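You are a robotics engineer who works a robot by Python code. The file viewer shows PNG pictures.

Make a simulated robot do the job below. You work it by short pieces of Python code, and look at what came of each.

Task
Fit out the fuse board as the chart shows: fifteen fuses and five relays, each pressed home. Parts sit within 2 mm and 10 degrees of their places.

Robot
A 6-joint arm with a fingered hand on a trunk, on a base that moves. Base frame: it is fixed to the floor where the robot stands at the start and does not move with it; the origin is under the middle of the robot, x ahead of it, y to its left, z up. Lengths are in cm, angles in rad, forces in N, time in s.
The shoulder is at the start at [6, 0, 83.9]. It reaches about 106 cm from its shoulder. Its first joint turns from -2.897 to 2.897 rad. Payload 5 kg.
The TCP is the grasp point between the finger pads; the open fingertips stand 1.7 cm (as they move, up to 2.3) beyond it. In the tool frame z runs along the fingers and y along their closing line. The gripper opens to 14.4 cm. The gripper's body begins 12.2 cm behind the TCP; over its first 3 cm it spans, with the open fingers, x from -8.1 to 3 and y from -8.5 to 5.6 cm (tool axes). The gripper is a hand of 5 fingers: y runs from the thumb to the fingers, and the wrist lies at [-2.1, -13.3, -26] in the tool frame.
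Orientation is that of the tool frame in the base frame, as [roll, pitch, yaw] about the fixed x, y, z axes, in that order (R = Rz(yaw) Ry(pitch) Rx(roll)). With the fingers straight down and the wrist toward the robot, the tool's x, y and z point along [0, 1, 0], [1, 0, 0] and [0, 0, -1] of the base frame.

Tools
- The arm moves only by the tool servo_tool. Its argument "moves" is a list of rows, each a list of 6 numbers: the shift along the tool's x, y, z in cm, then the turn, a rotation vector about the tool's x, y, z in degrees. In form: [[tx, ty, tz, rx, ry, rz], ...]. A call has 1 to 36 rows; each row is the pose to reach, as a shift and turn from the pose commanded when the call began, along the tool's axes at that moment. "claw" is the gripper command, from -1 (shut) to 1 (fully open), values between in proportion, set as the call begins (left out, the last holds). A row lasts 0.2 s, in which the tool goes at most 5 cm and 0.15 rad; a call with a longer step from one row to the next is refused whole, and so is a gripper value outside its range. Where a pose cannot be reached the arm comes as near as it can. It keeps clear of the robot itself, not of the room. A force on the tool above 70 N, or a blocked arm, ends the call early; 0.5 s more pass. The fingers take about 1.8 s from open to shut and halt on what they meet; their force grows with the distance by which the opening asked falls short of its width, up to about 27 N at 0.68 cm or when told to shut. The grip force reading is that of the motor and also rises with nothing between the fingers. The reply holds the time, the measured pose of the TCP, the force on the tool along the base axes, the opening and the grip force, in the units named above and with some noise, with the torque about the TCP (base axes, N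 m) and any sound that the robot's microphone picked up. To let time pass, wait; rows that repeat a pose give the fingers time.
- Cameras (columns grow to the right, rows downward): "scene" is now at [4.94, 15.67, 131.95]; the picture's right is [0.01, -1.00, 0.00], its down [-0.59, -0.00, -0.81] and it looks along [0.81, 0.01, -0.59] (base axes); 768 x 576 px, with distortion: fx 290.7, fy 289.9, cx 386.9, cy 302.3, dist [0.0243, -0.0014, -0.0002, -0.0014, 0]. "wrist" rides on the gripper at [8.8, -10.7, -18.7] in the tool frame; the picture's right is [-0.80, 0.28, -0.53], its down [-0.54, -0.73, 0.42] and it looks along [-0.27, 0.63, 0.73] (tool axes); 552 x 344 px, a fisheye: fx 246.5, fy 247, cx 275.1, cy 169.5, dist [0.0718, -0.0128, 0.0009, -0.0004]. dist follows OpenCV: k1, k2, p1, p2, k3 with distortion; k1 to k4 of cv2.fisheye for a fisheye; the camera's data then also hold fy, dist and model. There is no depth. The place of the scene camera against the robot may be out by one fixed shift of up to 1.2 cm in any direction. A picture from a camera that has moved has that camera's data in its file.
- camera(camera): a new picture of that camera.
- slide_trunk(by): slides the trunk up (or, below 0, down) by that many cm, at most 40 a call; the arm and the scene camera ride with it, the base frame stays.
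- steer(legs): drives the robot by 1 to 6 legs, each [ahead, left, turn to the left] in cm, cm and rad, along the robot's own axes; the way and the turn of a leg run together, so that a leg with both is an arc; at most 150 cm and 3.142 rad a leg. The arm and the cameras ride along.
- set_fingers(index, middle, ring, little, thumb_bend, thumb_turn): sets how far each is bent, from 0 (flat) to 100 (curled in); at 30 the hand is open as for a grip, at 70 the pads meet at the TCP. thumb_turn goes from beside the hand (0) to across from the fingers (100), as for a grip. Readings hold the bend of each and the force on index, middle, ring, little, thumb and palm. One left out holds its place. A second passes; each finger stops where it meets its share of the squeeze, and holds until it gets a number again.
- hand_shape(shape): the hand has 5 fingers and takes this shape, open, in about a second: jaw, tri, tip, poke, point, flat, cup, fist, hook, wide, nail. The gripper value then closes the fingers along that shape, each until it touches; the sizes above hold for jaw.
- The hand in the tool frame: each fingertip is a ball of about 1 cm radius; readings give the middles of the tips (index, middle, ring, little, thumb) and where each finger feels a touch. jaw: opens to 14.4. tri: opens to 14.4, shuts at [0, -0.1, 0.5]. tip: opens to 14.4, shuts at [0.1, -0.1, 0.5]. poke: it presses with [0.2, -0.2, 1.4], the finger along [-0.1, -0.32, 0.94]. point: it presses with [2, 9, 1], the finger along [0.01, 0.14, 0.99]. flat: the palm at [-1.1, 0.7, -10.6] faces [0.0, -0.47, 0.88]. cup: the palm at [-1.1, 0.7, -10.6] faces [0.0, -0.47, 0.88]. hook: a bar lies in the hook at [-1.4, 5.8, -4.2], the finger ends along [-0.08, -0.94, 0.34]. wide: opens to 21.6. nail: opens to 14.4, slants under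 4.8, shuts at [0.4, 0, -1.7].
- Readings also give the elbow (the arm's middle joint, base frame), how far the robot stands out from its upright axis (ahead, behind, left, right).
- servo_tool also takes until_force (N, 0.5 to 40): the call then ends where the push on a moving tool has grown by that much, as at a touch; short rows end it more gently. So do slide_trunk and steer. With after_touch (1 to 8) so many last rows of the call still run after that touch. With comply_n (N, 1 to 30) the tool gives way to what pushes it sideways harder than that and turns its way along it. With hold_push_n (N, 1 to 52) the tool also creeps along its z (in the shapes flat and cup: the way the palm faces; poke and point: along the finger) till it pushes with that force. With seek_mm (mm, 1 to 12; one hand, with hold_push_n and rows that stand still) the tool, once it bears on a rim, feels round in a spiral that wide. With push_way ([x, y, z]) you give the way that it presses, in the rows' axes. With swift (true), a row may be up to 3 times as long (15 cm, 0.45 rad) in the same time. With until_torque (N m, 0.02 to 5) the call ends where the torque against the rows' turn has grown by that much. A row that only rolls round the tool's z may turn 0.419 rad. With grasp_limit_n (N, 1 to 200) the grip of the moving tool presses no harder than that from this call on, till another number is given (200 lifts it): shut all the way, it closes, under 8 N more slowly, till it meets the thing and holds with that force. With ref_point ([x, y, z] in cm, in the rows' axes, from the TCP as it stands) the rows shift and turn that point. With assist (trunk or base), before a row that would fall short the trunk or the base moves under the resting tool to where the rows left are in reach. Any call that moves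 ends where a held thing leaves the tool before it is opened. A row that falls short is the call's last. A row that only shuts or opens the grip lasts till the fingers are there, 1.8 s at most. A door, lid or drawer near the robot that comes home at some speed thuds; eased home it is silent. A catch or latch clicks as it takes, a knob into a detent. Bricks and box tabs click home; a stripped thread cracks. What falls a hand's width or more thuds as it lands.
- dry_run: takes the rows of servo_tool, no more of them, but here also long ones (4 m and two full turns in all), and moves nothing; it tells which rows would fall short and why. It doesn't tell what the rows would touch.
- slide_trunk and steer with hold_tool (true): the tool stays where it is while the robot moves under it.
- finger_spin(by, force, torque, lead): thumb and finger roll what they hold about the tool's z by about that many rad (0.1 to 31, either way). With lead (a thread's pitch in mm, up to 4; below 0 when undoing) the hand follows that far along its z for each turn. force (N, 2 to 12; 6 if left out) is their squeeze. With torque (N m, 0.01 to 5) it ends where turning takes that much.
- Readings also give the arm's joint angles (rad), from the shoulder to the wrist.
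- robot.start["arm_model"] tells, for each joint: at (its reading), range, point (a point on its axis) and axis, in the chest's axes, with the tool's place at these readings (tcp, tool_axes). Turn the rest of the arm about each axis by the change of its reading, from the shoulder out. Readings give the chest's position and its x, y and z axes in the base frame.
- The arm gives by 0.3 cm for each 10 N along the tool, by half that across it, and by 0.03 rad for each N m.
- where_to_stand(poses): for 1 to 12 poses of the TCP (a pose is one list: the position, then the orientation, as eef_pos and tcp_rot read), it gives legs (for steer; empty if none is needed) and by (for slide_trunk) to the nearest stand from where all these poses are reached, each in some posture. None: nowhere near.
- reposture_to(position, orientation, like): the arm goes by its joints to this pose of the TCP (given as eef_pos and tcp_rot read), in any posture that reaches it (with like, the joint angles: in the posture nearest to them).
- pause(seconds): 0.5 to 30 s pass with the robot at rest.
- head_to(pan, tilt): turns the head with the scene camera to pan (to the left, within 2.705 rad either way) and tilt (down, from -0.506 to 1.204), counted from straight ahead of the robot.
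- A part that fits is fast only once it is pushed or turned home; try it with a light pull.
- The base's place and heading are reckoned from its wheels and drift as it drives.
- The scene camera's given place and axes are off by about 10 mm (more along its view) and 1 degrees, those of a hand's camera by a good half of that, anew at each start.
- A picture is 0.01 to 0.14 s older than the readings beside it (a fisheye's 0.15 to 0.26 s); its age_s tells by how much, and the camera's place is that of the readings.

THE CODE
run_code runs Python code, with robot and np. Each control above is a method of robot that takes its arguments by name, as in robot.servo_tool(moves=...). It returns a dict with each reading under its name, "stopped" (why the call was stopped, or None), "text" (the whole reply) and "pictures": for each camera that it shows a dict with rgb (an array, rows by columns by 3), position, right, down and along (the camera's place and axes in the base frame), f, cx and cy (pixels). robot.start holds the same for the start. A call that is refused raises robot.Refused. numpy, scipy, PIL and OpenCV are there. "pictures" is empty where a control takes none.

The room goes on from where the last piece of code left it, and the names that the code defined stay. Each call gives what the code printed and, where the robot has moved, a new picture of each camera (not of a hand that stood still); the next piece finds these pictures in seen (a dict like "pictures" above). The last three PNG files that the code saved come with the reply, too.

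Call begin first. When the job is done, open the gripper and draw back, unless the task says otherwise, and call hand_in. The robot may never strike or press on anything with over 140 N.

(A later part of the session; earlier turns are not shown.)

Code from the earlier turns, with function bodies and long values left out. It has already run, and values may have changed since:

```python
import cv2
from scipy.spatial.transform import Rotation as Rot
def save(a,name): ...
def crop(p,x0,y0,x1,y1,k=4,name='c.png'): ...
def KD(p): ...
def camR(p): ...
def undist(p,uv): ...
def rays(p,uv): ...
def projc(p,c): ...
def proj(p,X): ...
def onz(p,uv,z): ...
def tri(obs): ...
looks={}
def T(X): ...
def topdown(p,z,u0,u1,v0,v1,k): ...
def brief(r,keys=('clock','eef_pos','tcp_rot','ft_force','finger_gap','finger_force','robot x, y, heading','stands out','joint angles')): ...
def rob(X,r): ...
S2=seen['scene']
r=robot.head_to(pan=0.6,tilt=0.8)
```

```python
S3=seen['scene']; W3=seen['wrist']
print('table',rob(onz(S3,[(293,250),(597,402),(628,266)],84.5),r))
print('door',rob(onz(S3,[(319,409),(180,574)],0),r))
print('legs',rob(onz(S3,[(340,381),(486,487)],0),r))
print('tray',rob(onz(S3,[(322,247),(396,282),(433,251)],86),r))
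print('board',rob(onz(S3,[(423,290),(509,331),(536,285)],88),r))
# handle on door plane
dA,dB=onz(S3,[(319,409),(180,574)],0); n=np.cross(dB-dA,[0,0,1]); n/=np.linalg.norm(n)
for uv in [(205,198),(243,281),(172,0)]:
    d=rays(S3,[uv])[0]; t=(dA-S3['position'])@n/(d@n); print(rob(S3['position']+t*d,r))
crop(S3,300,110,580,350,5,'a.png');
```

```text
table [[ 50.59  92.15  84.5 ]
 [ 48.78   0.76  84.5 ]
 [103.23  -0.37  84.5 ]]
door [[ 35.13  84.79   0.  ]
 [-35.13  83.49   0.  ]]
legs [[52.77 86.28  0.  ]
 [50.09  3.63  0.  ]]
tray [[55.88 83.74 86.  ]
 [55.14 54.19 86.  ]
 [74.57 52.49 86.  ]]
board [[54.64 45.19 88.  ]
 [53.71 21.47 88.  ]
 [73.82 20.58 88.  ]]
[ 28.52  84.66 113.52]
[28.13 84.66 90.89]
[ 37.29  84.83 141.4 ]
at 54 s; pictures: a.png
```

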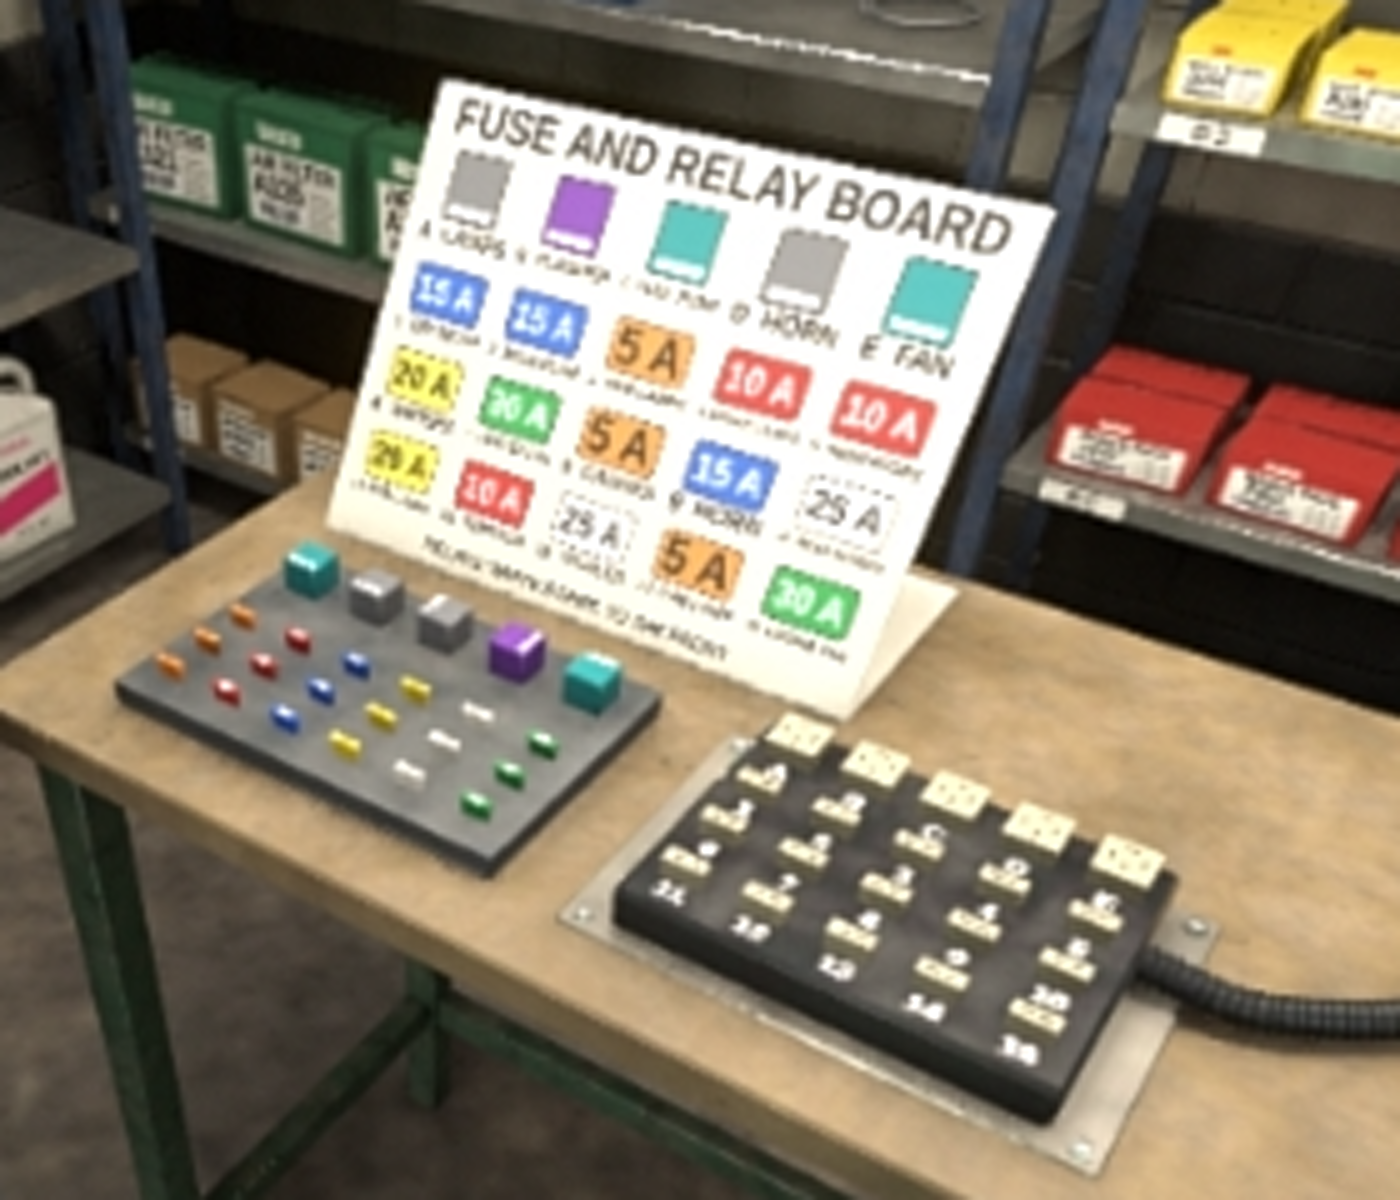

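```python
r=robot.steer(legs=[[0,0,-0.02],[7,41,0]]); brief(r)
r=robot.head_to(pan=0.0,tilt=0.75)
```

```text
stopped: None | clock=56.6 | eef_pos=[102.34, 18.49, 130.03] | tcp_rot=[-3.141, 0.001, -2.761] | ft_force=[0.8, -0.5, 0.2] | finger_gap=14.37 | finger_force=0.0 | robot x, y, heading=[102.96, -21.24, 1.958] | stands out=[47.7, 31.9, 31.9, 31.9] | joint angles=[0.757, -0.34, 0.0, 1.339, -0.237, 2.005, -1.281]
at 58 s; pictures: scene, wrist
```

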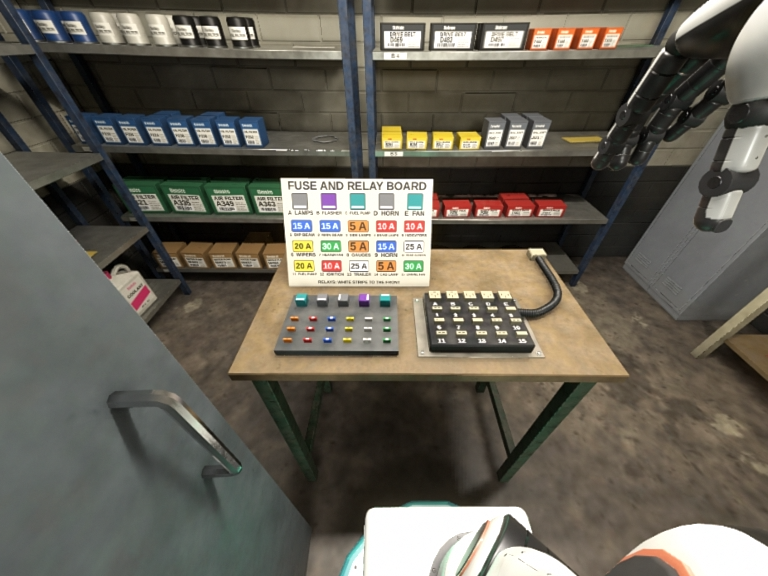

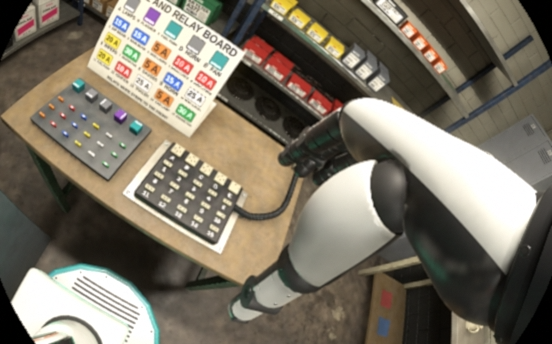

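```python
r=robot.pause(seconds=0.5); print(r['text'])
x0,y0,h0=r['robot x, y, heading']
ca=np.array(r['chest axes']); h0=np.arctan2(ca[0][1],ca[0][0])
OW=np.array([r['chest position'][0],r['chest position'][1],0.]); RW=Rot.from_euler('z',h0).as_matrix()
def toW(X): return (np.array(X,float)-OW)@RW
def toB(X): return np.array(X,float)@RW.T+OW
R0=np.array([[0,1,0],[1,0,0],[0,0,-1.]]).T   # tool axes in W, fingers down
def pose(r): return toW(r['eef_pos']), RW.T@Rot.from_euler('xyz',r['tcp_rot']).as_matrix()
def picW(p):
    q=dict(p); q['position']=toW(p['position'])
    for k in('right','down','along'): q[k]=np.array(p[k])@RW
    return q
last=r
print(pose(r))
for sh in ['tip','nail']:
    r=robot.hand_shape(shape=sh); print(sh,r['bend'],r['fingertips'],r['finger_gap'])
    for c in (-0.5,-0.7,-0.8,-0.9,-1):
        r=robot.servo_tool(moves=[[0]*6]*2,claw=c); print(c,r['bend'],r['fingertips'],r['finger_gap'],r['finger_force'],r['eef_pos'], r['pictures'].keys())
    looks[sh]=robot.camera(camera='wrist')['pictures']['wrist']
save(cv2.resize(np.vstack([looks['tip']['rgb'],looks['nail']['rgb']]),None,fx=2,fy=2,interpolation=cv2.INTER_CUBIC),'a.png')
```

```text
clock: 58.5
eef_pos: [102.3, 18.48, 130.03]
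tcp_rot: [-3.141, 0.001, -2.761]
ft_force: [0.2, -0.6, -0.3]
mean force: [-0.64, 0.5, -0.2]
wrist_torque: [0.01, -0.01, -0.05]
finger_gap: 14.37
finger_force: 0.1
shape: jaw
bend: [30.0, 30.0, 30.0, 30.0, 30.0, 97.0]
finger forces: [0.1, 0.0, 0.1, 0.1, 0.0, 0.0]
fingertips: [[0.81, 8.07, 0.51], [-1.63, 8.24, 0.61], [-3.86, 8.27, 0.03], [-6.17, 8.01, -2.62], [0.05, -8.31, 0.26]]
joint angles: [0.757, -0.34, 0.0, 1.339, -0.237, 2.005, -1.281]
elbow: [97.42, -23.24, 130.75]
trunk travel left (down, up): [-36.8, 22.2]
robot x, y, heading: [102.96, -21.24, 1.958]
stands out: [47.7, 31.9, 31.9, 31.9]
chest position: [102.62, -21.22, 95.78]
chest axes: [[-0.3717, 0.9284, 0.0], [-0.9284, -0.3717, -0.0002], [-0.0002, -0.0001, 1.0]]
head pan, tilt: [0.002, 0.749]
(array([ 36.97, -14.46, 130.03]), array([[ 0.,  1., -0.],
       [ 1., -0., -0.],
       [-0., -0., -1.]]))
tip [32.0, 92.0, 93.0, 93.0, 31.0, 97.0] [[0.04, 7.61, 0.53], [-1.3, -0.46, -6.45], [-3.58, -1.04, -7.47], [-5.11, -1.34, -8.19], [0.05, -8.31, 0.26]] 14.02
-0.5 [61.0, 93.0, 95.0, 96.0, 60.0, 100.0] [[0.02, 2.54, 0.56], [-1.25, -0.52, -6.7], [-3.58, -0.97, -7.85], [-5.14, -1.2, -8.81], [-0.05, -2.82, 0.37]] 3.51 0.0 [102.3, 18.48, 130.04] dict_keys([])
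-0.7 [63.0, 93.0, 95.0, 96.0, 65.0, 100.0] [[0.1, 2.13, 0.56], [-1.25, -0.52, -6.7], [-3.53, -1.0, -7.94], [-5.14, -1.2, -8.81], [0.02, -2.33, 0.48]] 2.0 0.2 [102.3, 18.48, 130.03] dict_keys([])
-0.8 [66.0, 93.0, 95.0, 97.0, 66.0, 100.0] [[0.2, 1.61, 0.63], [-1.25, -0.52, -6.7], [-3.53, -1.0, -7.94], [-5.14, -1.2, -8.81], [0.0, -1.7, 0.45]] 1.38 0.1 [102.3, 18.48, 130.03] dict_keys([])
-0.9 [68.0, 94.0, 96.0, 96.0, 69.0, 100.0] [[0.21, 1.27, 0.6], [-1.19, -0.55, -6.72], [-3.5, -0.92, -7.91], [-5.21, -1.15, -8.79], [0.01, -1.29, 0.39]] 0.62 0.0 [102.3, 18.48, 130.03] dict_keys([])
-1 [70.0, 97.0, 98.0, 99.0, 70.0, 100.0] [[0.26, 0.71, 0.6], [-1.19, -0.55, -7.49], [-3.53, -1.0, -8.52], [-5.06, -1.07, -9.38], [-0.05, -0.73, 0.42]] 0.0 27.0 [102.3, 18.48, 130.04] dict_keys([])
nail [32.0, 94.0, 96.0, 97.0, 27.0, 97.0] [[-0.02, 7.7, 0.5], [-1.23, -0.42, -6.98], [-3.51, -0.98, -8.08], [-5.16, -1.1, -8.92], [-0.01, -8.01, 0.45]] 13.53
-0.5 [71.0, 93.0, 95.0, 96.0, 48.0, 100.0] [[0.27, 2.83, -1.62], [-1.18, -0.44, -6.66], [-3.5, -0.97, -8.0], [-5.11, -1.18, -8.8], [0.19, -3.08, -1.84]] 3.81 0.1 [102.3, 18.48, 130.03] dict_keys([])
-0.7 [73.0, 93.0, 96.0, 97.0, 49.0, 100.0] [[0.41, 1.91, -1.63], [-1.25, -0.54, -6.76], [-3.51, -0.98, -7.93], [-5.13, -1.06, -8.85], [0.26, -2.25, -1.89]] 2.12 0.0 [102.3, 18.48, 130.03] dict_keys([])
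-0.8 [73.0, 93.0, 95.0, 96.0, 51.0, 100.0] [[0.42, 1.66, -1.59], [-1.18, -0.61, -6.71], [-3.55, -0.98, -7.89], [-5.16, -1.12, -8.81], [0.33, -1.82, -1.77]] 1.3 0.1 [102.3, 18.48, 130.03] dict_keys([])
-0.9 [74.0, 93.0, 95.0, 96.0, 54.0, 100.0] [[0.37, 1.39, -1.5], [-1.18, -0.61, -6.71], [-3.55, -0.98, -7.89], [-5.16, -1.12, -8.81], [0.32, -1.48, -1.83]] 0.62 0.0 [102.3, 18.48, 130.03] dict_keys([])
-1 [76.0, 96.0, 98.0, 99.0, 58.0, 100.0] [[0.59, 0.6, -1.7], [-1.21, -0.54, -7.35], [-3.51, -1.02, -8.46], [-5.05, -0.98, -9.37], [0.25, -0.8, -1.92]] 0.0 27.1 [102.3, 18.48, 130.04] dict_keys([])
at 76 s; pictures: scene, wrist, a.png
```

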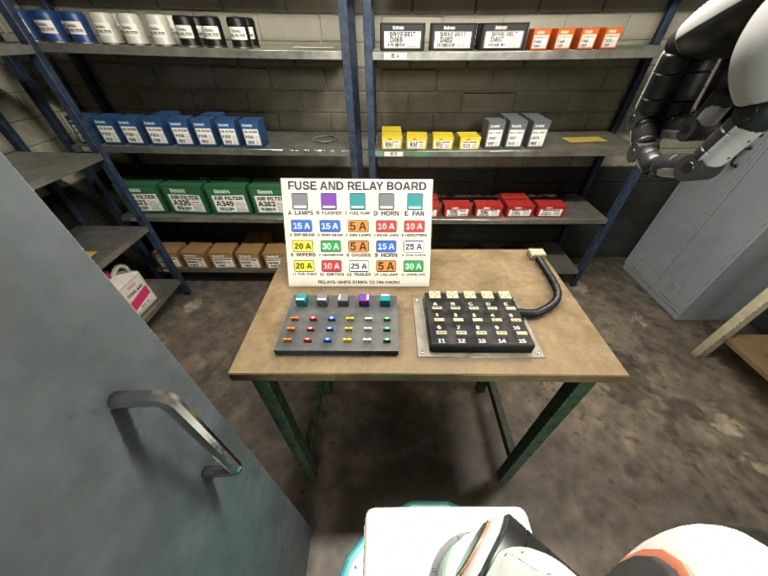

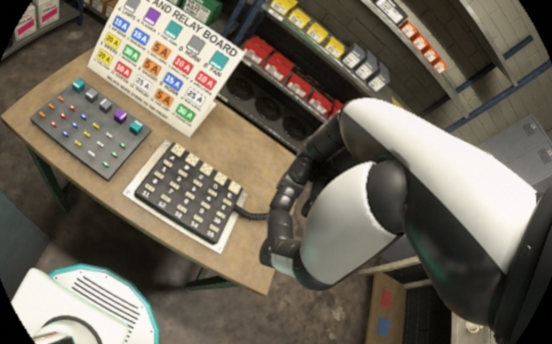

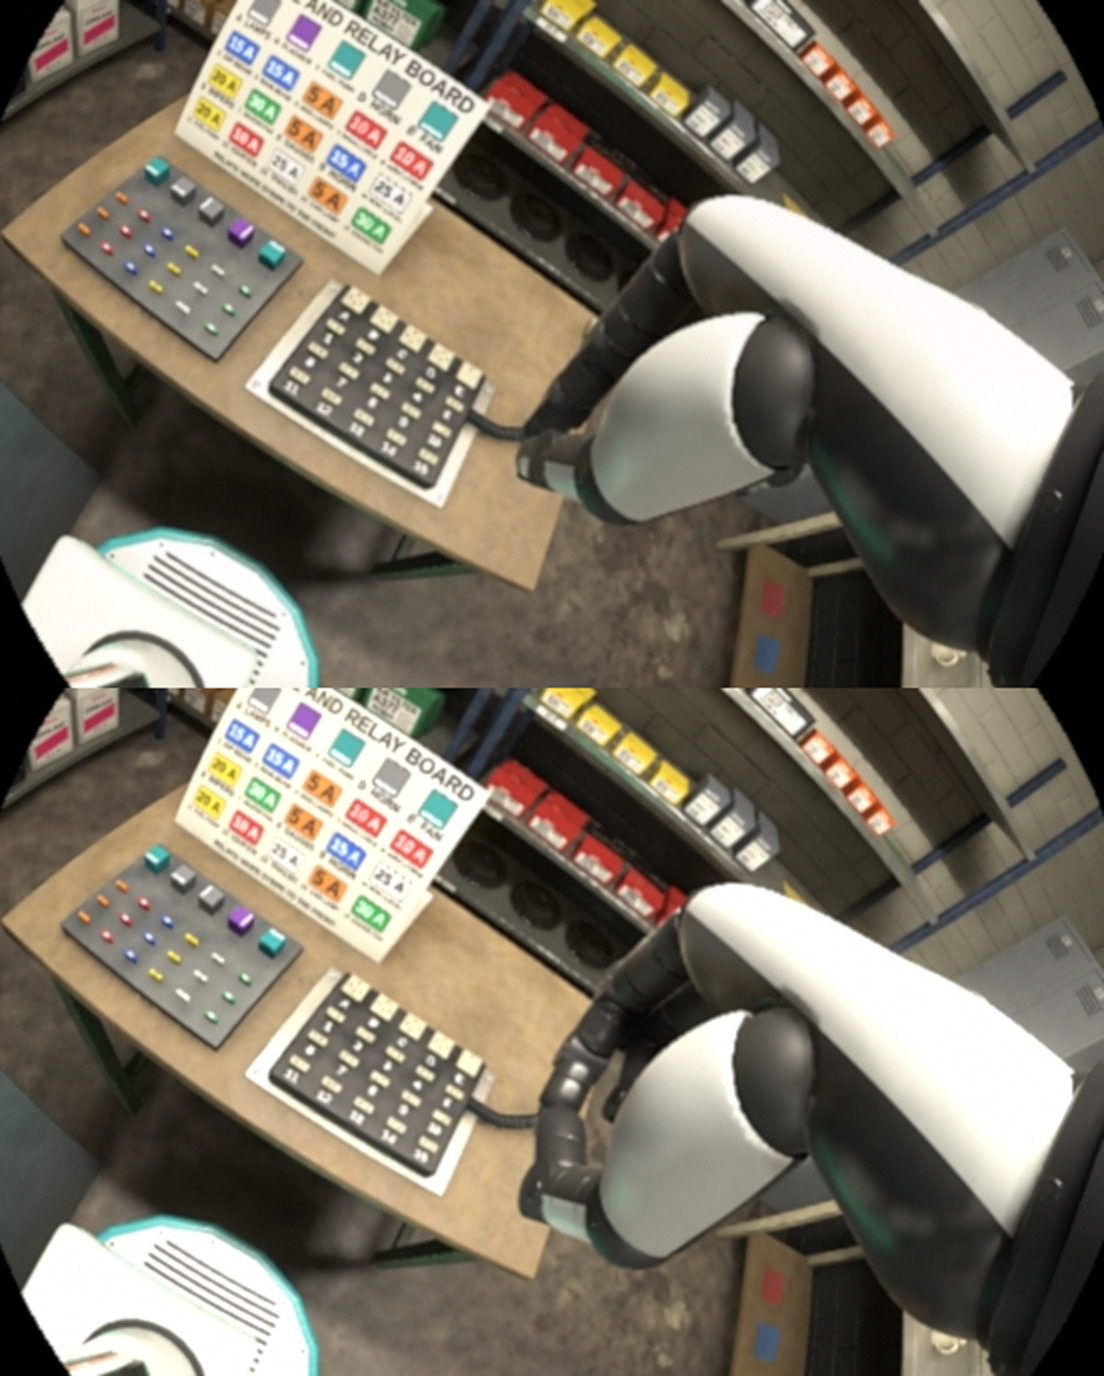

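```python
S4=picW(seen['scene']); W4=picW(seen['wrist'])
print('table',onz(S4,[(228,373),(628,374)],84.5))
print('tray',onz(S4,[(274,350),(398,351),(396,296)],86))
print('board',onz(S4,[(431,347),(534,347),(513,296),(424,294)],88))
print('chart',onz(S4,[(288,286),(429,286)],84.5))
print(tri([(S4,(385,299)),(W4,(136,125))]), tri([(S4,(301,298)),(W4,(78,84))]), tri([(S4,(281,178)),(picW(S3),(388,126))]),tri([(S4,(433,179)),(W4,(245,50))]))
print('door edge',onz(S4,[(311,525)],0))
def rows_to(p0,Rc,targets,step=4.0,rstep=0.12):
    rows=[]; pa,Ra=p0,Rc
    for pb,Rb in targets:
        pb=np.array(pb,float); rv=Rot.from_matrix(Ra.T@Rb).as_rotvec()
        n=max(1,int(np.ceil(max(np.linalg.norm(pb-pa)/step,np.linalg.norm(rv)/rstep))))
        for i in range(1,n+1):
            p=pa+(pb-pa)*i/n; Ri=Ra@Rot.from_rotvec(rv*i/n).as_matrix()
            rows.append([float(v) for v in np.r_[Rc.T@(p-p0),np.degrees(Rot.from_matrix(Rc.T@Ri).as_rotvec())]])
        pa,Ra=pb,Rb
    return rows
last=r
def servo(rows,**kw):
    global last
    last=robot.servo_tool(moves=rows,**kw); return last
def go(p,R=None,step=3.0,rstep=0.1,**kw):
    p0,Rc=pose(last); R=R0 if R is None else R
    rows=rows_to(p0,Rc,[(p,R)],step,rstep)
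    if len(rows)>36: rows=rows_to(p0,Rc,[(p,R)],4.8,0.145)
    r=servo(rows,**kw)
    if r['stopped']: print('STOPPED',r['stopped'])
    return r
def dry(p,R=None):
    p0,Rc=pose(last); R=R0 if R is None else R
    return robot.dry_run(moves=rows_to(p0,Rc,[(p,R)],8,0.3))['text']
def st(r=None):
    r=last if r is None else r
    p,R=pose(r); print('t',r['clock'],'p',p,'rot',np.degrees(Rot.from_matrix(R@R0.T).as_rotvec()),'F',np.array(r['ft_force'])@RW,'gap',r['finger_gap'],'gf',r['finger_force'],'q',r['joint angles'],'elbow',toW(r['elbow']),'chest',toW(r['chest position']),'stop',r['stopped'])
def Rz(d): return Rot.from_euler('z',d,degrees=True).as_matrix()
def Rx(d): return Rot.from_euler('x',d,degrees=True).as_matrix()
def Ry(d): return Rot.from_euler('y',d,degrees=True).as_matrix()
print(dry([55,-10,100])); print(dry([50,38,88]));print(dry([50,-18,88]))
```

```text
table [[ 42.7   52.29  84.5 ]
 [ 42.61 -39.73  84.5 ]]
tray [[48.13 42.95 86.  ]
 [47.8  12.95 86.  ]
 [67.88 13.   86.  ]]
board [[ 47.45   5.2   88.  ]
 [ 47.53 -19.06  88.  ]
 [ 65.66 -19.88  88.  ]
 [ 66.51   5.09  88.  ]]
chart [[74.21 46.44 84.5 ]
 [74.29  2.51 84.5 ]]
(array([63.63, 15.66, 87.94]), [array([1.9, 1.9]), array([-0.6, -2.6])]) (array([63.82, 38.78, 87.82]), [array([2.6, 2.7]), array([-0.7, -3.4])]) (array([ 85.36,  44.38, 113.06]), [array([0. , 0.8]), array([ 0.2, -0.7])]) (array([ 89.11,   2.15, 111.31]), [array([1.2, 1.8]), array([-0.1, -2.1])])
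door edge [[29.28 45.21  0.  ]]
every row is in reach
fingertips at the last pose, as now bent (base frame): [[90.8, 33.9, 101.8], [92.9, 33.4, 107.5], [95.1, 33.9, 108.6], [96.6, 34.5, 109.5], [91.5, 32.7, 102.0]]
would fall short: row 1, 2, 3, 4, 5, 6, 7, 8, 9 (row 1: the arm would meet the robot's body; short by 3.6 cm and 0.0 rad; another posture of the arm reaches the last pose; with assist the robot looks for a place from which the rows are in reach)
fingertips at the last pose, as now bent (base frame): [[48.1, 11.4, 89.8], [50.1, 11.0, 95.5], [52.4, 11.4, 96.6], [53.9, 12.0, 97.5], [48.8, 10.2, 90.0]]
would fall short: row 2, 3, 4, 5, 6 (row 2: the arm would meet the robot's body; short by 2.1 cm and 0.0 rad; another posture of the arm reaches the last pose; with assist the robot looks for a place from which the rows are in reach)
fingertips at the last pose, as now bent (base frame): [[100.1, 32.2, 89.7], [102.1, 31.8, 95.4], [104.4, 32.2, 96.5], [105.9, 32.8, 97.4], [100.8, 31.0, 89.9]]
at 76 s; pictures: scene, wrist
```

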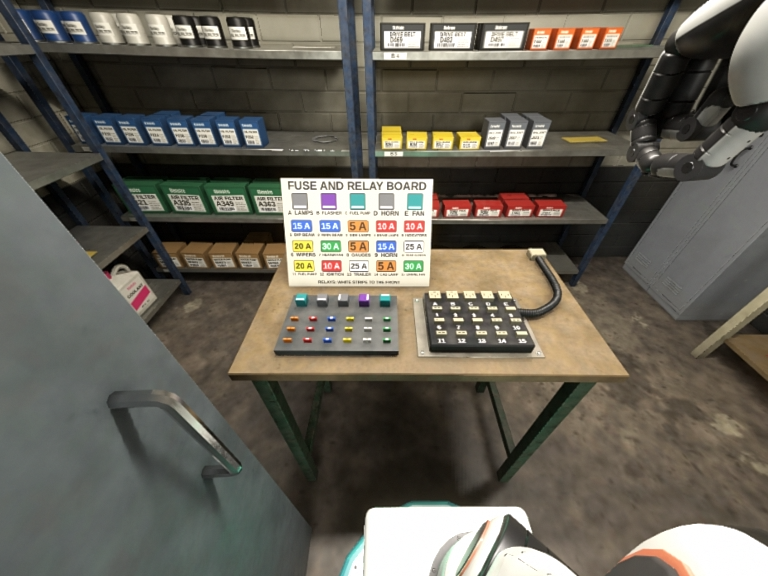

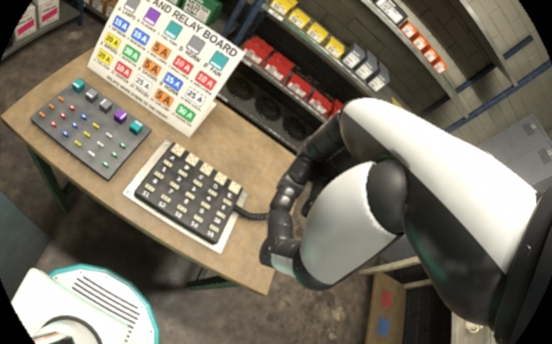

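```python
last=robot.hand_shape(shape='tip')
r=go([55,-10,102],claw=-0.7); st()
for p in [[50,40,88],[64,40,88],[50,15,88],[64,15,88],[50,3,89],[50,-18,89],[65,-18,90],[65,3,90]]:
    print(p,dry(p).split('\n')[0])
```

```text
t 79.5 p [ 55.11  -9.88 102.08] rot [-0.06  0.26  0.1 ] F [-0.24 -0.33  0.5 ] gap 2.11 gf 0.0 q [0.325, -0.202, 0.0, 1.944, 0.023, 0.935, -0.702] elbow [  2.78   1.05 130.94] chest [ 0.04 -0.01 95.78] stop None
[50, 40, 88] every row is in reach
[64, 40, 88] every row is in reach
[50, 15, 88] every row is in reach
[64, 15, 88] every row is in reach
[50, 3, 89] every row is in reach
[50, -18, 89] every row is in reach
[65, -18, 90] every row is in reach
[65, 3, 90] every row is in reach
at 80 s; pictures: scene, wrist
```

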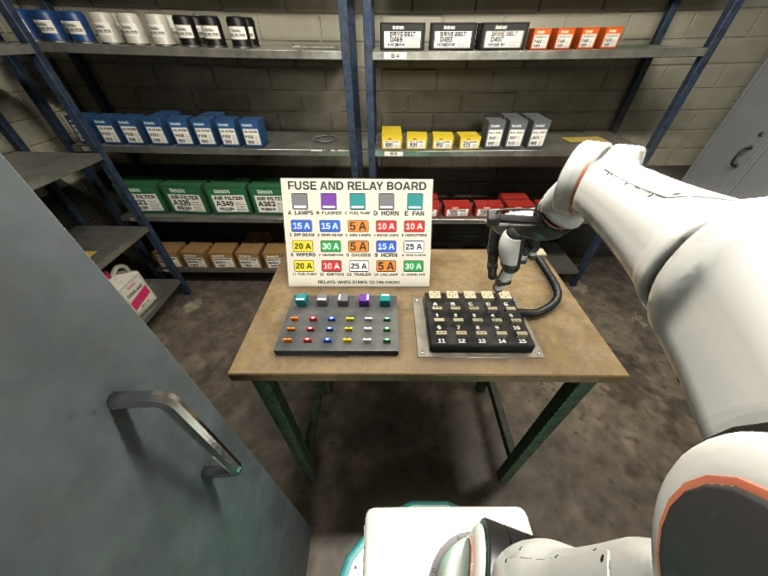

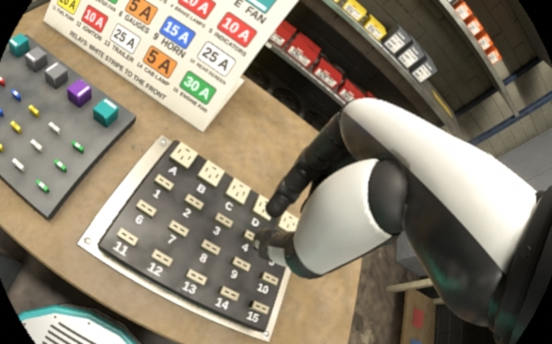

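```python
last=robot.slide_trunk(by=-10,hold_tool=True); st()
def snap(cam='wrist',n=3,wait=0.5):
    global last
    if wait: last=robot.pause(seconds=wait)
    ps=[robot.camera(camera=cam) for i in range(n)]
    p=picW(ps[-1]['pictures'][cam])
    p['f32']=np.mean([q['pictures'][cam]['rgb'].astype(np.float32) for q in ps],0)
    p['rgb']=np.clip(p['f32']+0.5,0,255).astype(np.uint8)
    p['tp'],p['tR']=pose(last); p['r']={k:v for k,v in last.items() if k not in('pictures','text')}
    return p
def ortho(p,z,x0,x1,y0,y1,k,f=False):
    xs=x1-(np.arange(int(round((x1-x0)*k)))+0.5)/k; ys=y1-(np.arange(int(round((y1-y0)*k)))+0.5)/k
    yy,xx=np.meshgrid(ys,xs); X=np.stack([xx,yy,np.full_like(xx,z)],-1).reshape(-1,3)
    uv=proj(p,X).reshape(xx.shape+(2,)).astype(np.float32)
    return cv2.remap(p['f32'] if f else p['rgb'],uv[...,0],uv[...,1],cv2.INTER_CUBIC)
r=go([60,-16,95]); st()
pb=snap(); q=robot.camera(camera='wrist'); print(q['text'], list(q.keys()))
print(pb['tR'].T@(pb['position']-pb['tp']), pb['tR'].T@camR(pb))
save(ortho(pb,88,43,70,-23,9,40),'a.png')
```

```text
t 81.4 p [ 55.09  -9.85 102.23] rot [ 0.06 -0.03 -0.07] F [ 0.5  -0.09  0.4 ] gap 2.11 gf 0.2 q [0.325, -0.194, 0.0, 1.696, -0.106, 1.21, -0.712] elbow [  3.08   0.75 121.55] chest [ 0.    0.05 86.05] stop None
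t 83.3 p [ 59.79 -15.98  94.82] rot [ 0.06 -0.03 -0.07] F [-0.28 -0.43  0.4 ] gap 2.11 gf 0.1 q [0.421, -0.023, 0.0, 1.702, 0.047, 1.033, -0.829] elbow [  8.75  -1.28 121.41] chest [ 0.08 -0.18 86.03] stop None
taken ['stopped', 'text', 'taken', 'pictures']
[  8.64 -10.69 -18.65] [[-0.8  -0.54 -0.27]
 [ 0.29 -0.73  0.63]
 [-0.53  0.42  0.73]]
at 84 s; pictures: scene, wrist, a.png
```

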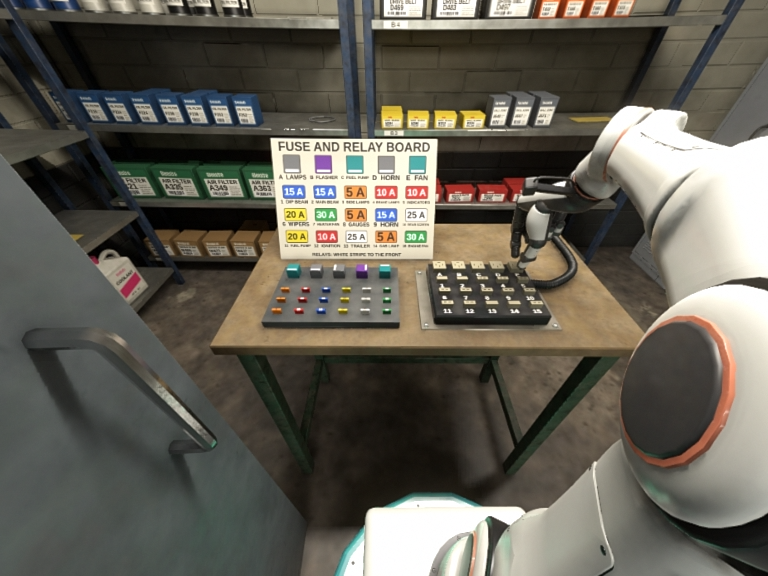

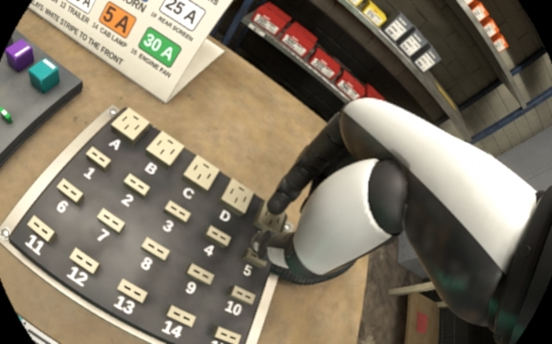

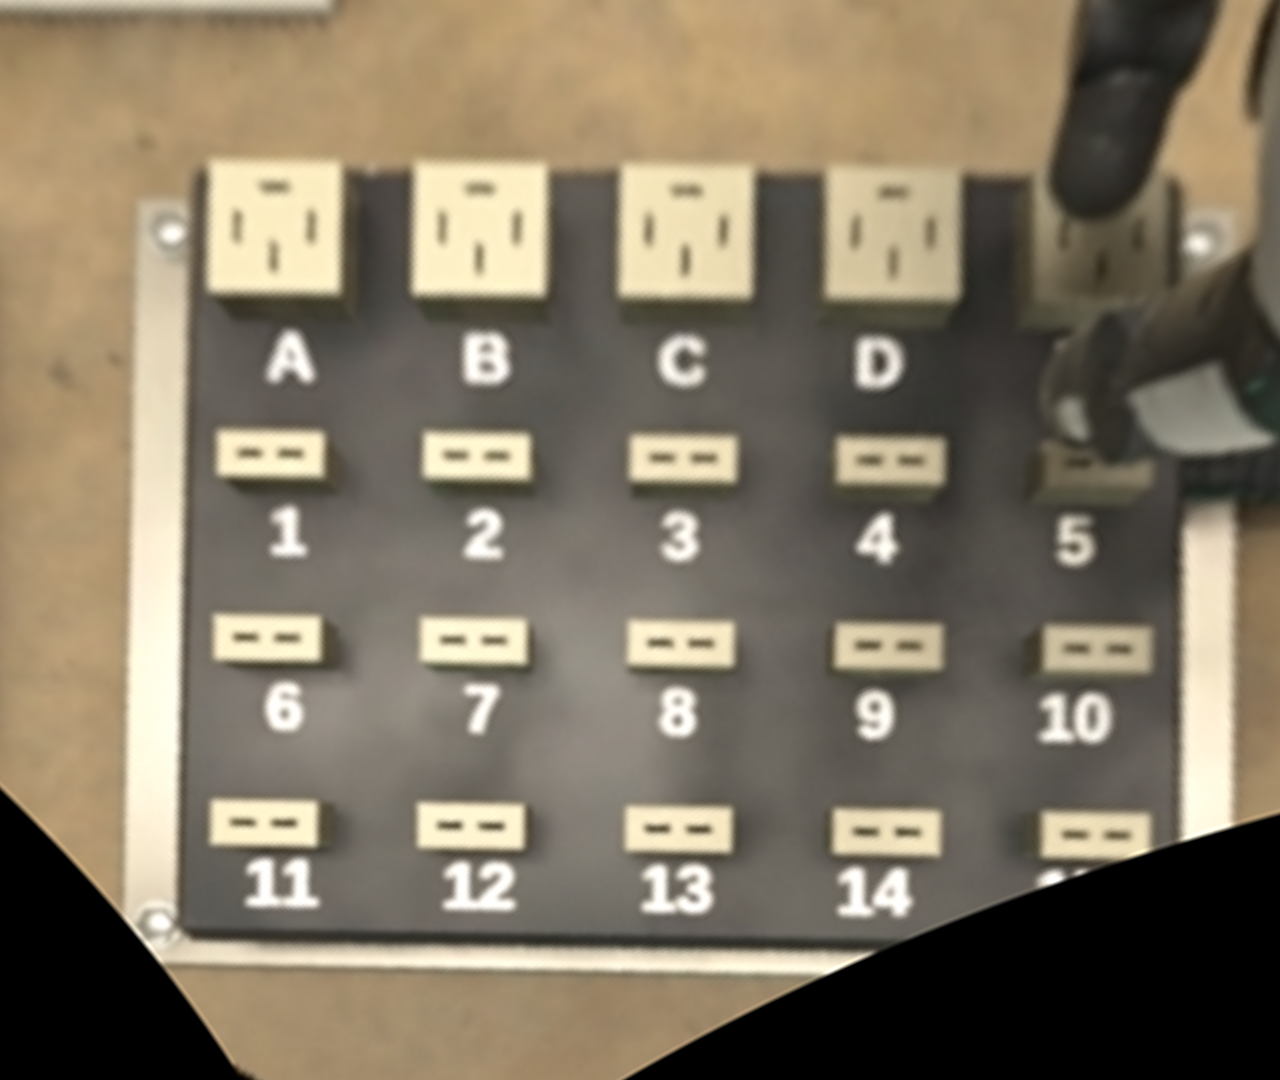

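```python
cal=[pb]
poses=[([58,-12,96],R0),([55,-16,96],R0),([55,-8,96],R0),([60,-8,96],R0),([60,-18,102],R0),([60,-18,110],R0),
([62,-12,98],Rz(25)@R0),([64,-6,98],Rz(45)@R0),([56,-18,98],Rz(-25)@R0),([52,-18,98],Rz(-45)@R0),
([56,-16,98],Ry(20)@R0),([52,-16,98],Ry(35)@R0),([63,-16,98],Ry(-15)@R0),
([60,-20,98],Rx(-20)@R0),([58,-10,98],Rx(20)@R0),([55,-14,98],Rx(15)@Ry(25)@R0),([60,-16,96],R0)]
for p,R in poses:
    t=dry(p,R).split('\n')[0]
    if 'every row' not in t: print(p,t); continue
    go(p,R); c=snap(wait=0.8); c['cmd']=(np.array(p,float),R); cal.append(c)
    print(p,c['tp']-p,np.degrees(Rot.from_matrix(c['tR']@R.T).as_rotvec()),c['tR'].T@(c['position']-c['tp']),np.degrees(Rot.from_matrix((c['tR'].T@camR(c))@(pb['tR'].T@camR(pb)).T).as_rotvec()), c['r']['joint angles'])
ims=[cv2.resize(ortho(c,88,43,70,-23,9,10),None,fx=1,fy=1) for c in cal]
while len(ims)%5: ims.append(ims[0]*0)
save(np.vstack([np.hstack(ims[i:i+5]) for i in range(0,len(ims),5)]),'a.png')
```

```text
[58, -12, 96] [ 0.13 -0.12  0.09] [-0.06 -0.03 -0.07] [  8.62 -10.69 -18.65] [-0.    0.15  0.06] [0.353, -0.106, 0.0, 1.761, -0.009, 1.04, -0.738]
[55, -16, 96] [ 0.   -0.03 -0.02] [ 0.    0.09 -0.19] [  8.77 -10.8  -18.54] [-0.17  0.03 -0.03] [0.469, -0.143, 0.0, 1.801, 0.058, 1.079, -0.892]
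[55, -8, 96] [0.18 0.08 0.03] [ 0.   -0.09  0.39] [  8.82 -10.77 -18.63] [0.02 0.01 0.04] [0.276, -0.223, 0.0, 1.873, -0.054, 1.026, -0.646]
[60, -8, 96] [-0.07  0.05 -0.11] [-0.06  0.32 -0.13] [  8.6  -10.88 -18.57] [-0.19  0.13 -0.02] [0.243, -0.091, 0.0, 1.749, -0.08, 1.011, -0.59]
[60, -18, 102] [-0.1  -0.1   0.13] [ 0.06 -0.38  0.04] [  8.76 -10.63 -18.58] [-0.06  0.16  0.1 ] [0.464, 0.017, 0.0, 1.485, -0.028, 1.25, -0.883]
[60, -18, 110] [0.06 0.01 0.  ] [ 0.17  0.15 -0.01] [  8.51 -10.67 -18.64] [-0.06  0.07  0.09] [0.461, 0.091, 0.0, 1.199, -0.154, 1.51, -0.902]
[62, -12, 98] [-0.13  0.09 -0.06] [-0.12 -0.16  0.08] [  8.66 -10.77 -18.6 ] [-0.24 -0.    0.13] [0.412, 0.103, 0.0, 1.484, 0.141, 1.349, -1.351]
[64, -6, 98] [ 0.07 -0.   -0.11] [-0.15 -0.02 -0.09] [  8.59 -10.86 -18.54] [0.05 0.   0.02] [0.326, 0.229, 0.0, 1.33, 0.129, 1.56, -1.648]
[56, -18, 98] [ 0.08 -0.1   0.01] [-0.04  0.05  0.22] [  8.69 -10.78 -18.55] [-0.12  0.02  0.09] [0.372, -0.148, 0.0, 1.754, -0.326, 1.042, -0.202]
[52, -18, 98] [-0.04  0.17  0.28] [-0.19  0.14 -0.12] [  8.65 -10.6  -18.4 ] [-0.12  0.13  0.25] [0.276, -0.243, 0.0, 1.841, -0.681, 1.164, 0.307]
[56, -16, 98] [ 0.14 -0.04 -0.14] [ 0.34 -0.14 -0.13] [  8.49 -10.73 -18.6 ] [-0.06  0.05  0.1 ] [0.379, 0.15, 0.0, 1.358, -0.368, 1.623, -0.869]
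[52, -16, 98] [-0.21 -0.21  0.  ] [-0.06  0.04  0.27] [  8.83 -10.49 -18.64] [0.   0.08 0.14] [0.351, 0.251, 0.0, 1.227, -0.649, 1.997, -1.012]
[63, -16, 98] [ 0.11  0.14 -0.07] [0.06 0.13 0.1 ] [  8.63 -11.   -18.53] [-0.1  -0.08  0.24] [0.449, -0.101, 0.0, 1.815, 0.393, 0.766, -0.976]
[60, -20, 98] [-0.02 -0.19  0.03] [ 0.   -0.25 -0.32] [  8.9  -10.73 -18.61] [-0.05  0.01  0.2 ] [0.311, -0.07, 0.0, 1.698, -0.358, 0.927, -0.618]
[58, -10, 98] [-0.04  0.03  0.13] [-0.18  0.09  0.13] [  8.62 -10.81 -18.67] [-0.06  0.14  0.1 ] [0.492, -0.035, 0.0, 1.691, 0.276, 1.285, -0.923]
[55, -14, 98] [-0.03  0.05  0.1 ] [ 0.13  0.01 -0.41] [  8.51 -10.63 -18.53] [-0.04  0.01 -0.02] [0.459, 0.251, 0.0, 1.262, -0.278, 1.883, -1.021]
[60, -16, 96] [ 0.07  0.11 -0.08] [-0.17  0.09  0.56] [  8.69 -10.8  -18.6 ] [-0.06  0.1   0.19] [0.417, -0.016, 0.0, 1.672, 0.031, 1.065, -0.836]
at 122 s; pictures: scene, wrist, a.png
```

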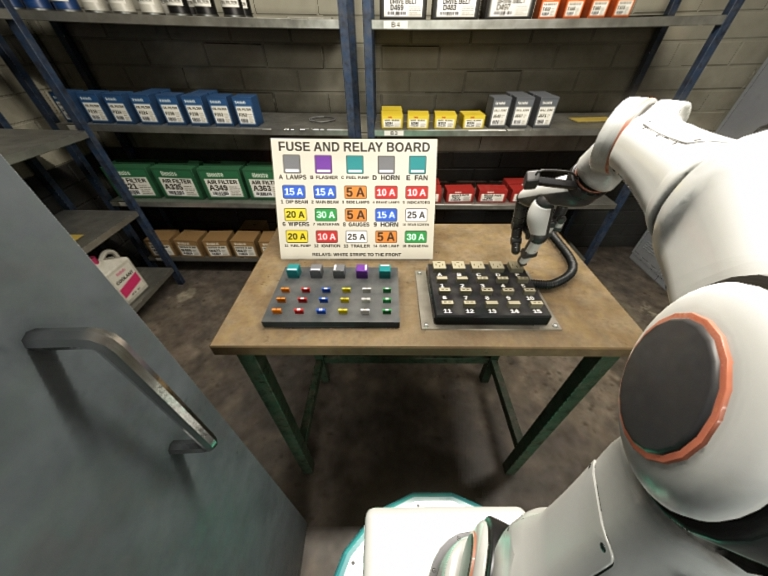

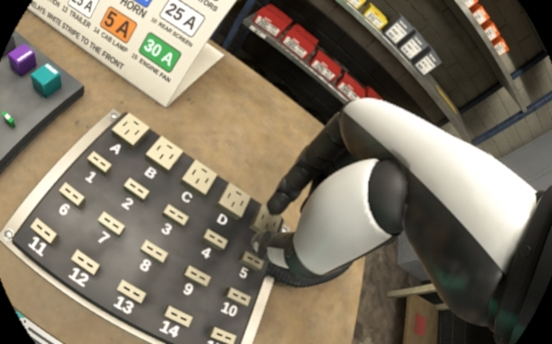

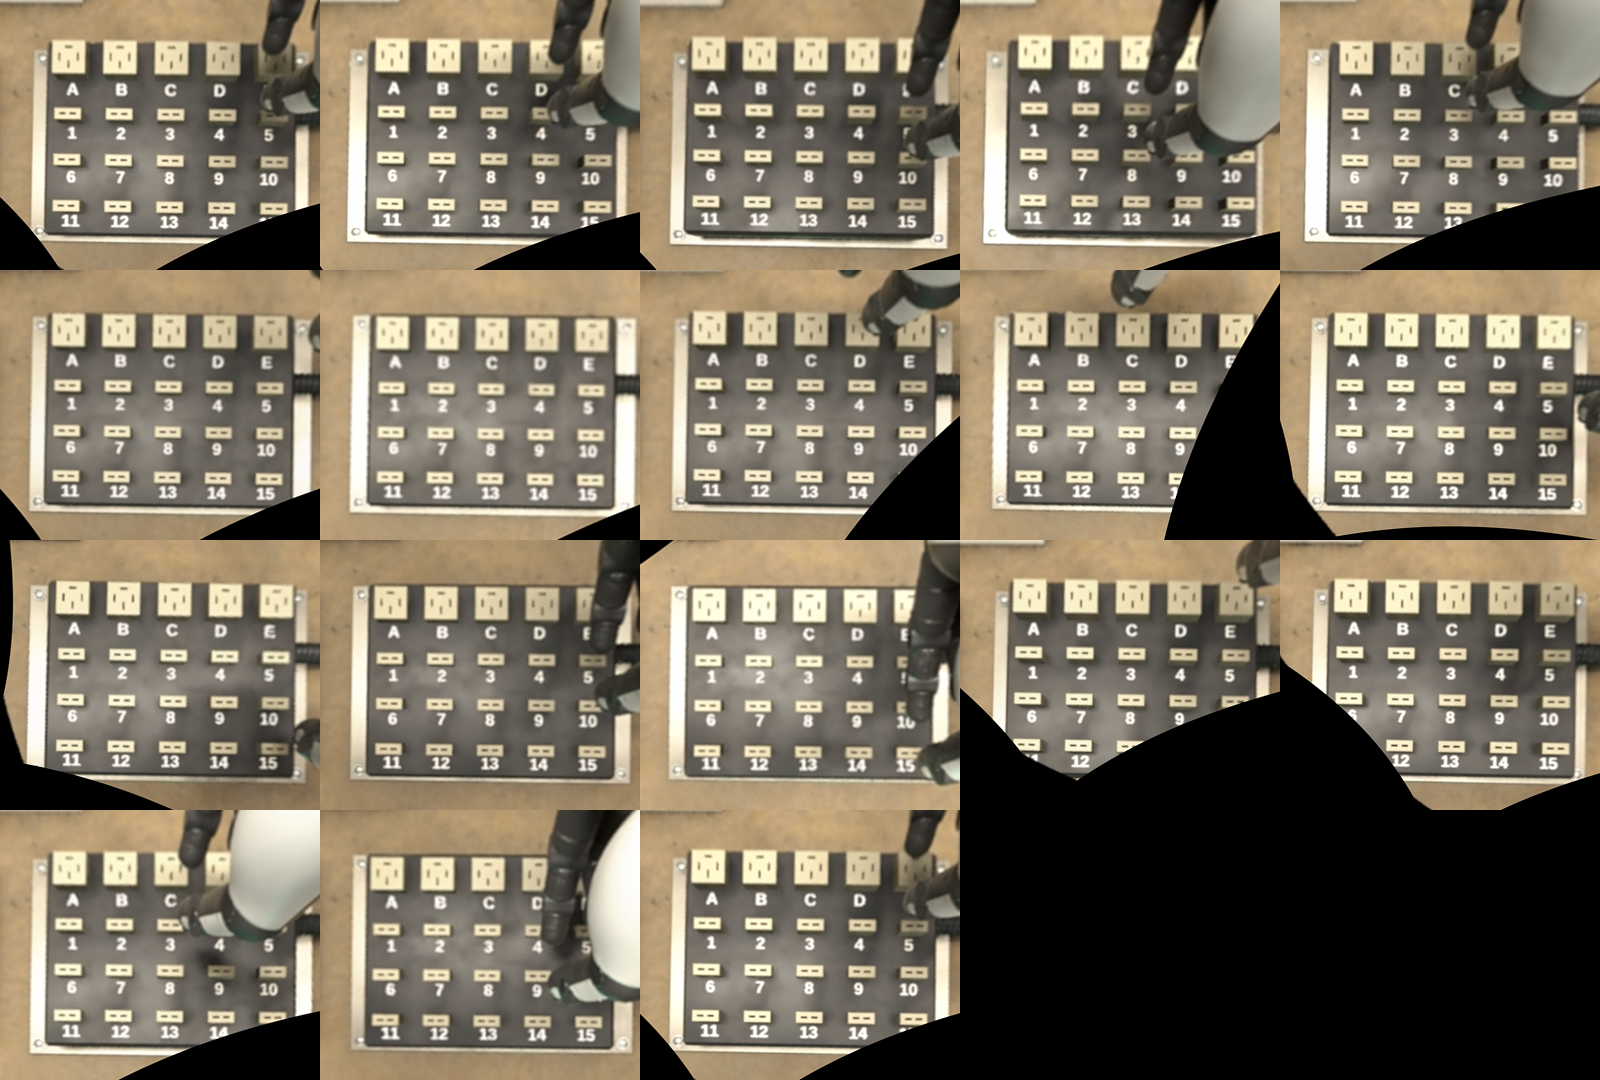

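```python
from scipy.optimize import least_squares
from scipy.ndimage import gaussian_filter
K_=40
def rect(xx,yy,cx,cy,hx,hy,s=0.06):
    from scipy.special import erf
    f=lambda t,h:0.5*(erf((h-t)/(s*1.414))+erf((h+t)/(s*1.414)))
    return f(xx-cx,hx)*f(yy-cy,hy)
def grid(hx,hy,k=K_):
    xs=hx-(np.arange(int(round(2*hx*k)))+0.5)/k; ys=hy-(np.arange(int(round(2*hy*k)))+0.5)/k
    yy,xx=np.meshgrid(ys,xs); return xx,yy
xx,yy=grid(0.35,1.1); TF=(1-rect(xx,yy,0,0.5,0.06,0.31,0.08)-rect(xx,yy,0,-0.5,0.06,0.31,0.08)).astype(np.float32)
xx,yy=grid(1.3,1.3); TRl=(1-rect(xx,yy,0.97,0,0.06,0.35,0.08)-rect(xx,yy,-0.78,0,0.35,0.06,0.08)-rect(xx,yy,0,0.9,0.35,0.06,0.08)-rect(xx,yy,0,-0.9,0.35,0.06,0.08)).astype(np.float32)
def match(p,X,Tm,rng=0.8,k=K_):
    hx=Tm.shape[0]/2/k+rng; hy=Tm.shape[1]/2/k+rng
    uv=proj(p,[X+np.array([a*Tm.shape[0]/2/k,b*Tm.shape[1]/2/k,0]) for a in(-1,1) for b in(-1,1)])
    H,Wd=p['rgb'].shape[:2]
    if uv.min()<6 or uv[:,0].max()>Wd-6 or uv[:,1].max()>H-6: return None,0
    g=ortho(p,X[2],X[0]-hx,X[0]+hx,X[1]-hy,X[1]+hy,k,f=True).mean(2)
    m=cv2.matchTemplate(g,Tm,cv2.TM_CCOEFF_NORMED); i,j=np.unravel_index(m.argmax(),m.shape)
    if i in(0,m.shape[0]-1) or j in(0,m.shape[1]-1): return None,0
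    di=0.5*(m[i-1,j]-m[i+1,j])/(m[i-1,j]-2*m[i,j]+m[i+1,j]); dj=0.5*(m[i,j-1]-m[i,j+1])/(m[i,j-1]-2*m[i,j]+m[i,j+1])
    Y=np.array([X[0]+rng-(i+di)/k,X[1]+rng-(j+dj)/k,X[2]])
    return proj(p,Y)[0],float(m[i,j])
names=[str(i) for i in range(1,16)]+list('ABCDE')
def boardpts(b):
    x,y,z,a,py,px,dr,dz=b
    L=[[-(i//5-1)*px,-(i%5-2)*py,0] for i in range(15)]+[[px+dr,-(i-2)*py,dz] for i in range(5)]
    return np.array(L)@Rz(a).T+[x,y,z]
b0=np.array([70-642/40,9-681/40,88,-0.8,5.17,4.6,5.7,0.0])
def detect(p,pts,rng,thr=0.75):
    o={}
    for i,X in enumerate(pts):
        uv,s=match(p,X,TF if i<15 else TRl,rng)
        if uv is not None and s>thr: o[i]=uv
    return o
for c in cal: c['obs']=detect(c,boardpts(b0),0.9)
print([len(c['obs']) for c in cal])
def corr(p,e,src='cam'):
    q=dict(p)
    if src=='cam': Rc=camR(p); pc=p['position']
    else: Rc=p['tR']@RCT0; pc=p['tp']+p['tR']@PCT0
    q['position']=pc+Rc@e[:3]; Rn=Rc@Rot.from_rotvec(np.radians(e[3:6])).as_matrix()
    q['right'],q['down'],q['along']=Rn.T; return q
PCT0=np.mean([c['tR'].T@(c['position']-c['tp']) for c in cal],0); RCT0=Rot.from_matrix([c['tR'].T@camR(c) for c in cal]).mean().as_matrix()
print(PCT0)
for src in('cam','tcp'):
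    def res(v):
        Bp=boardpts(v[:8]); out=[]
        for c in cal:
            q=corr(c,v[8:],src); ids=list(c['obs']); out.append((proj(q,Bp[ids])-np.array([c['obs'][i] for i in ids])).ravel())
        return np.concatenate(out)
    s=least_squares(res,np.r_[b0,np.zeros(6)],loss='soft_l1',f_scale=0.5)
    print(src,np.round(s.x,3).tolist(),'rms',np.sqrt(np.mean(s.fun**2)),np.median(np.abs(s.fun)))
    if src=='cam': vc=s.x
```

```text
[17, 16, 18, 14, 13, 20, 20, 17, 14, 20, 19, 18, 16, 15, 17, 13, 15, 18]
[  8.66 -10.74 -18.59]
cam [53.584, -8.05, 90.369, -0.972, 4.716, 4.218, 5.216, 0.013, 0.231, 0.281, -0.0, 0.558, -0.077, 0.58] rms 0.48672247338154195 0.3287751127684828
tcp [53.561, -7.984, 90.759, -0.886, 4.713, 4.216, 5.228, -0.004, 0.215, 0.128, -0.358, 0.673, 0.208, 0.436] rms 0.5513353694485886 0.3618502716450607
at 122 s; pictures: none, as the robot has not moved
```

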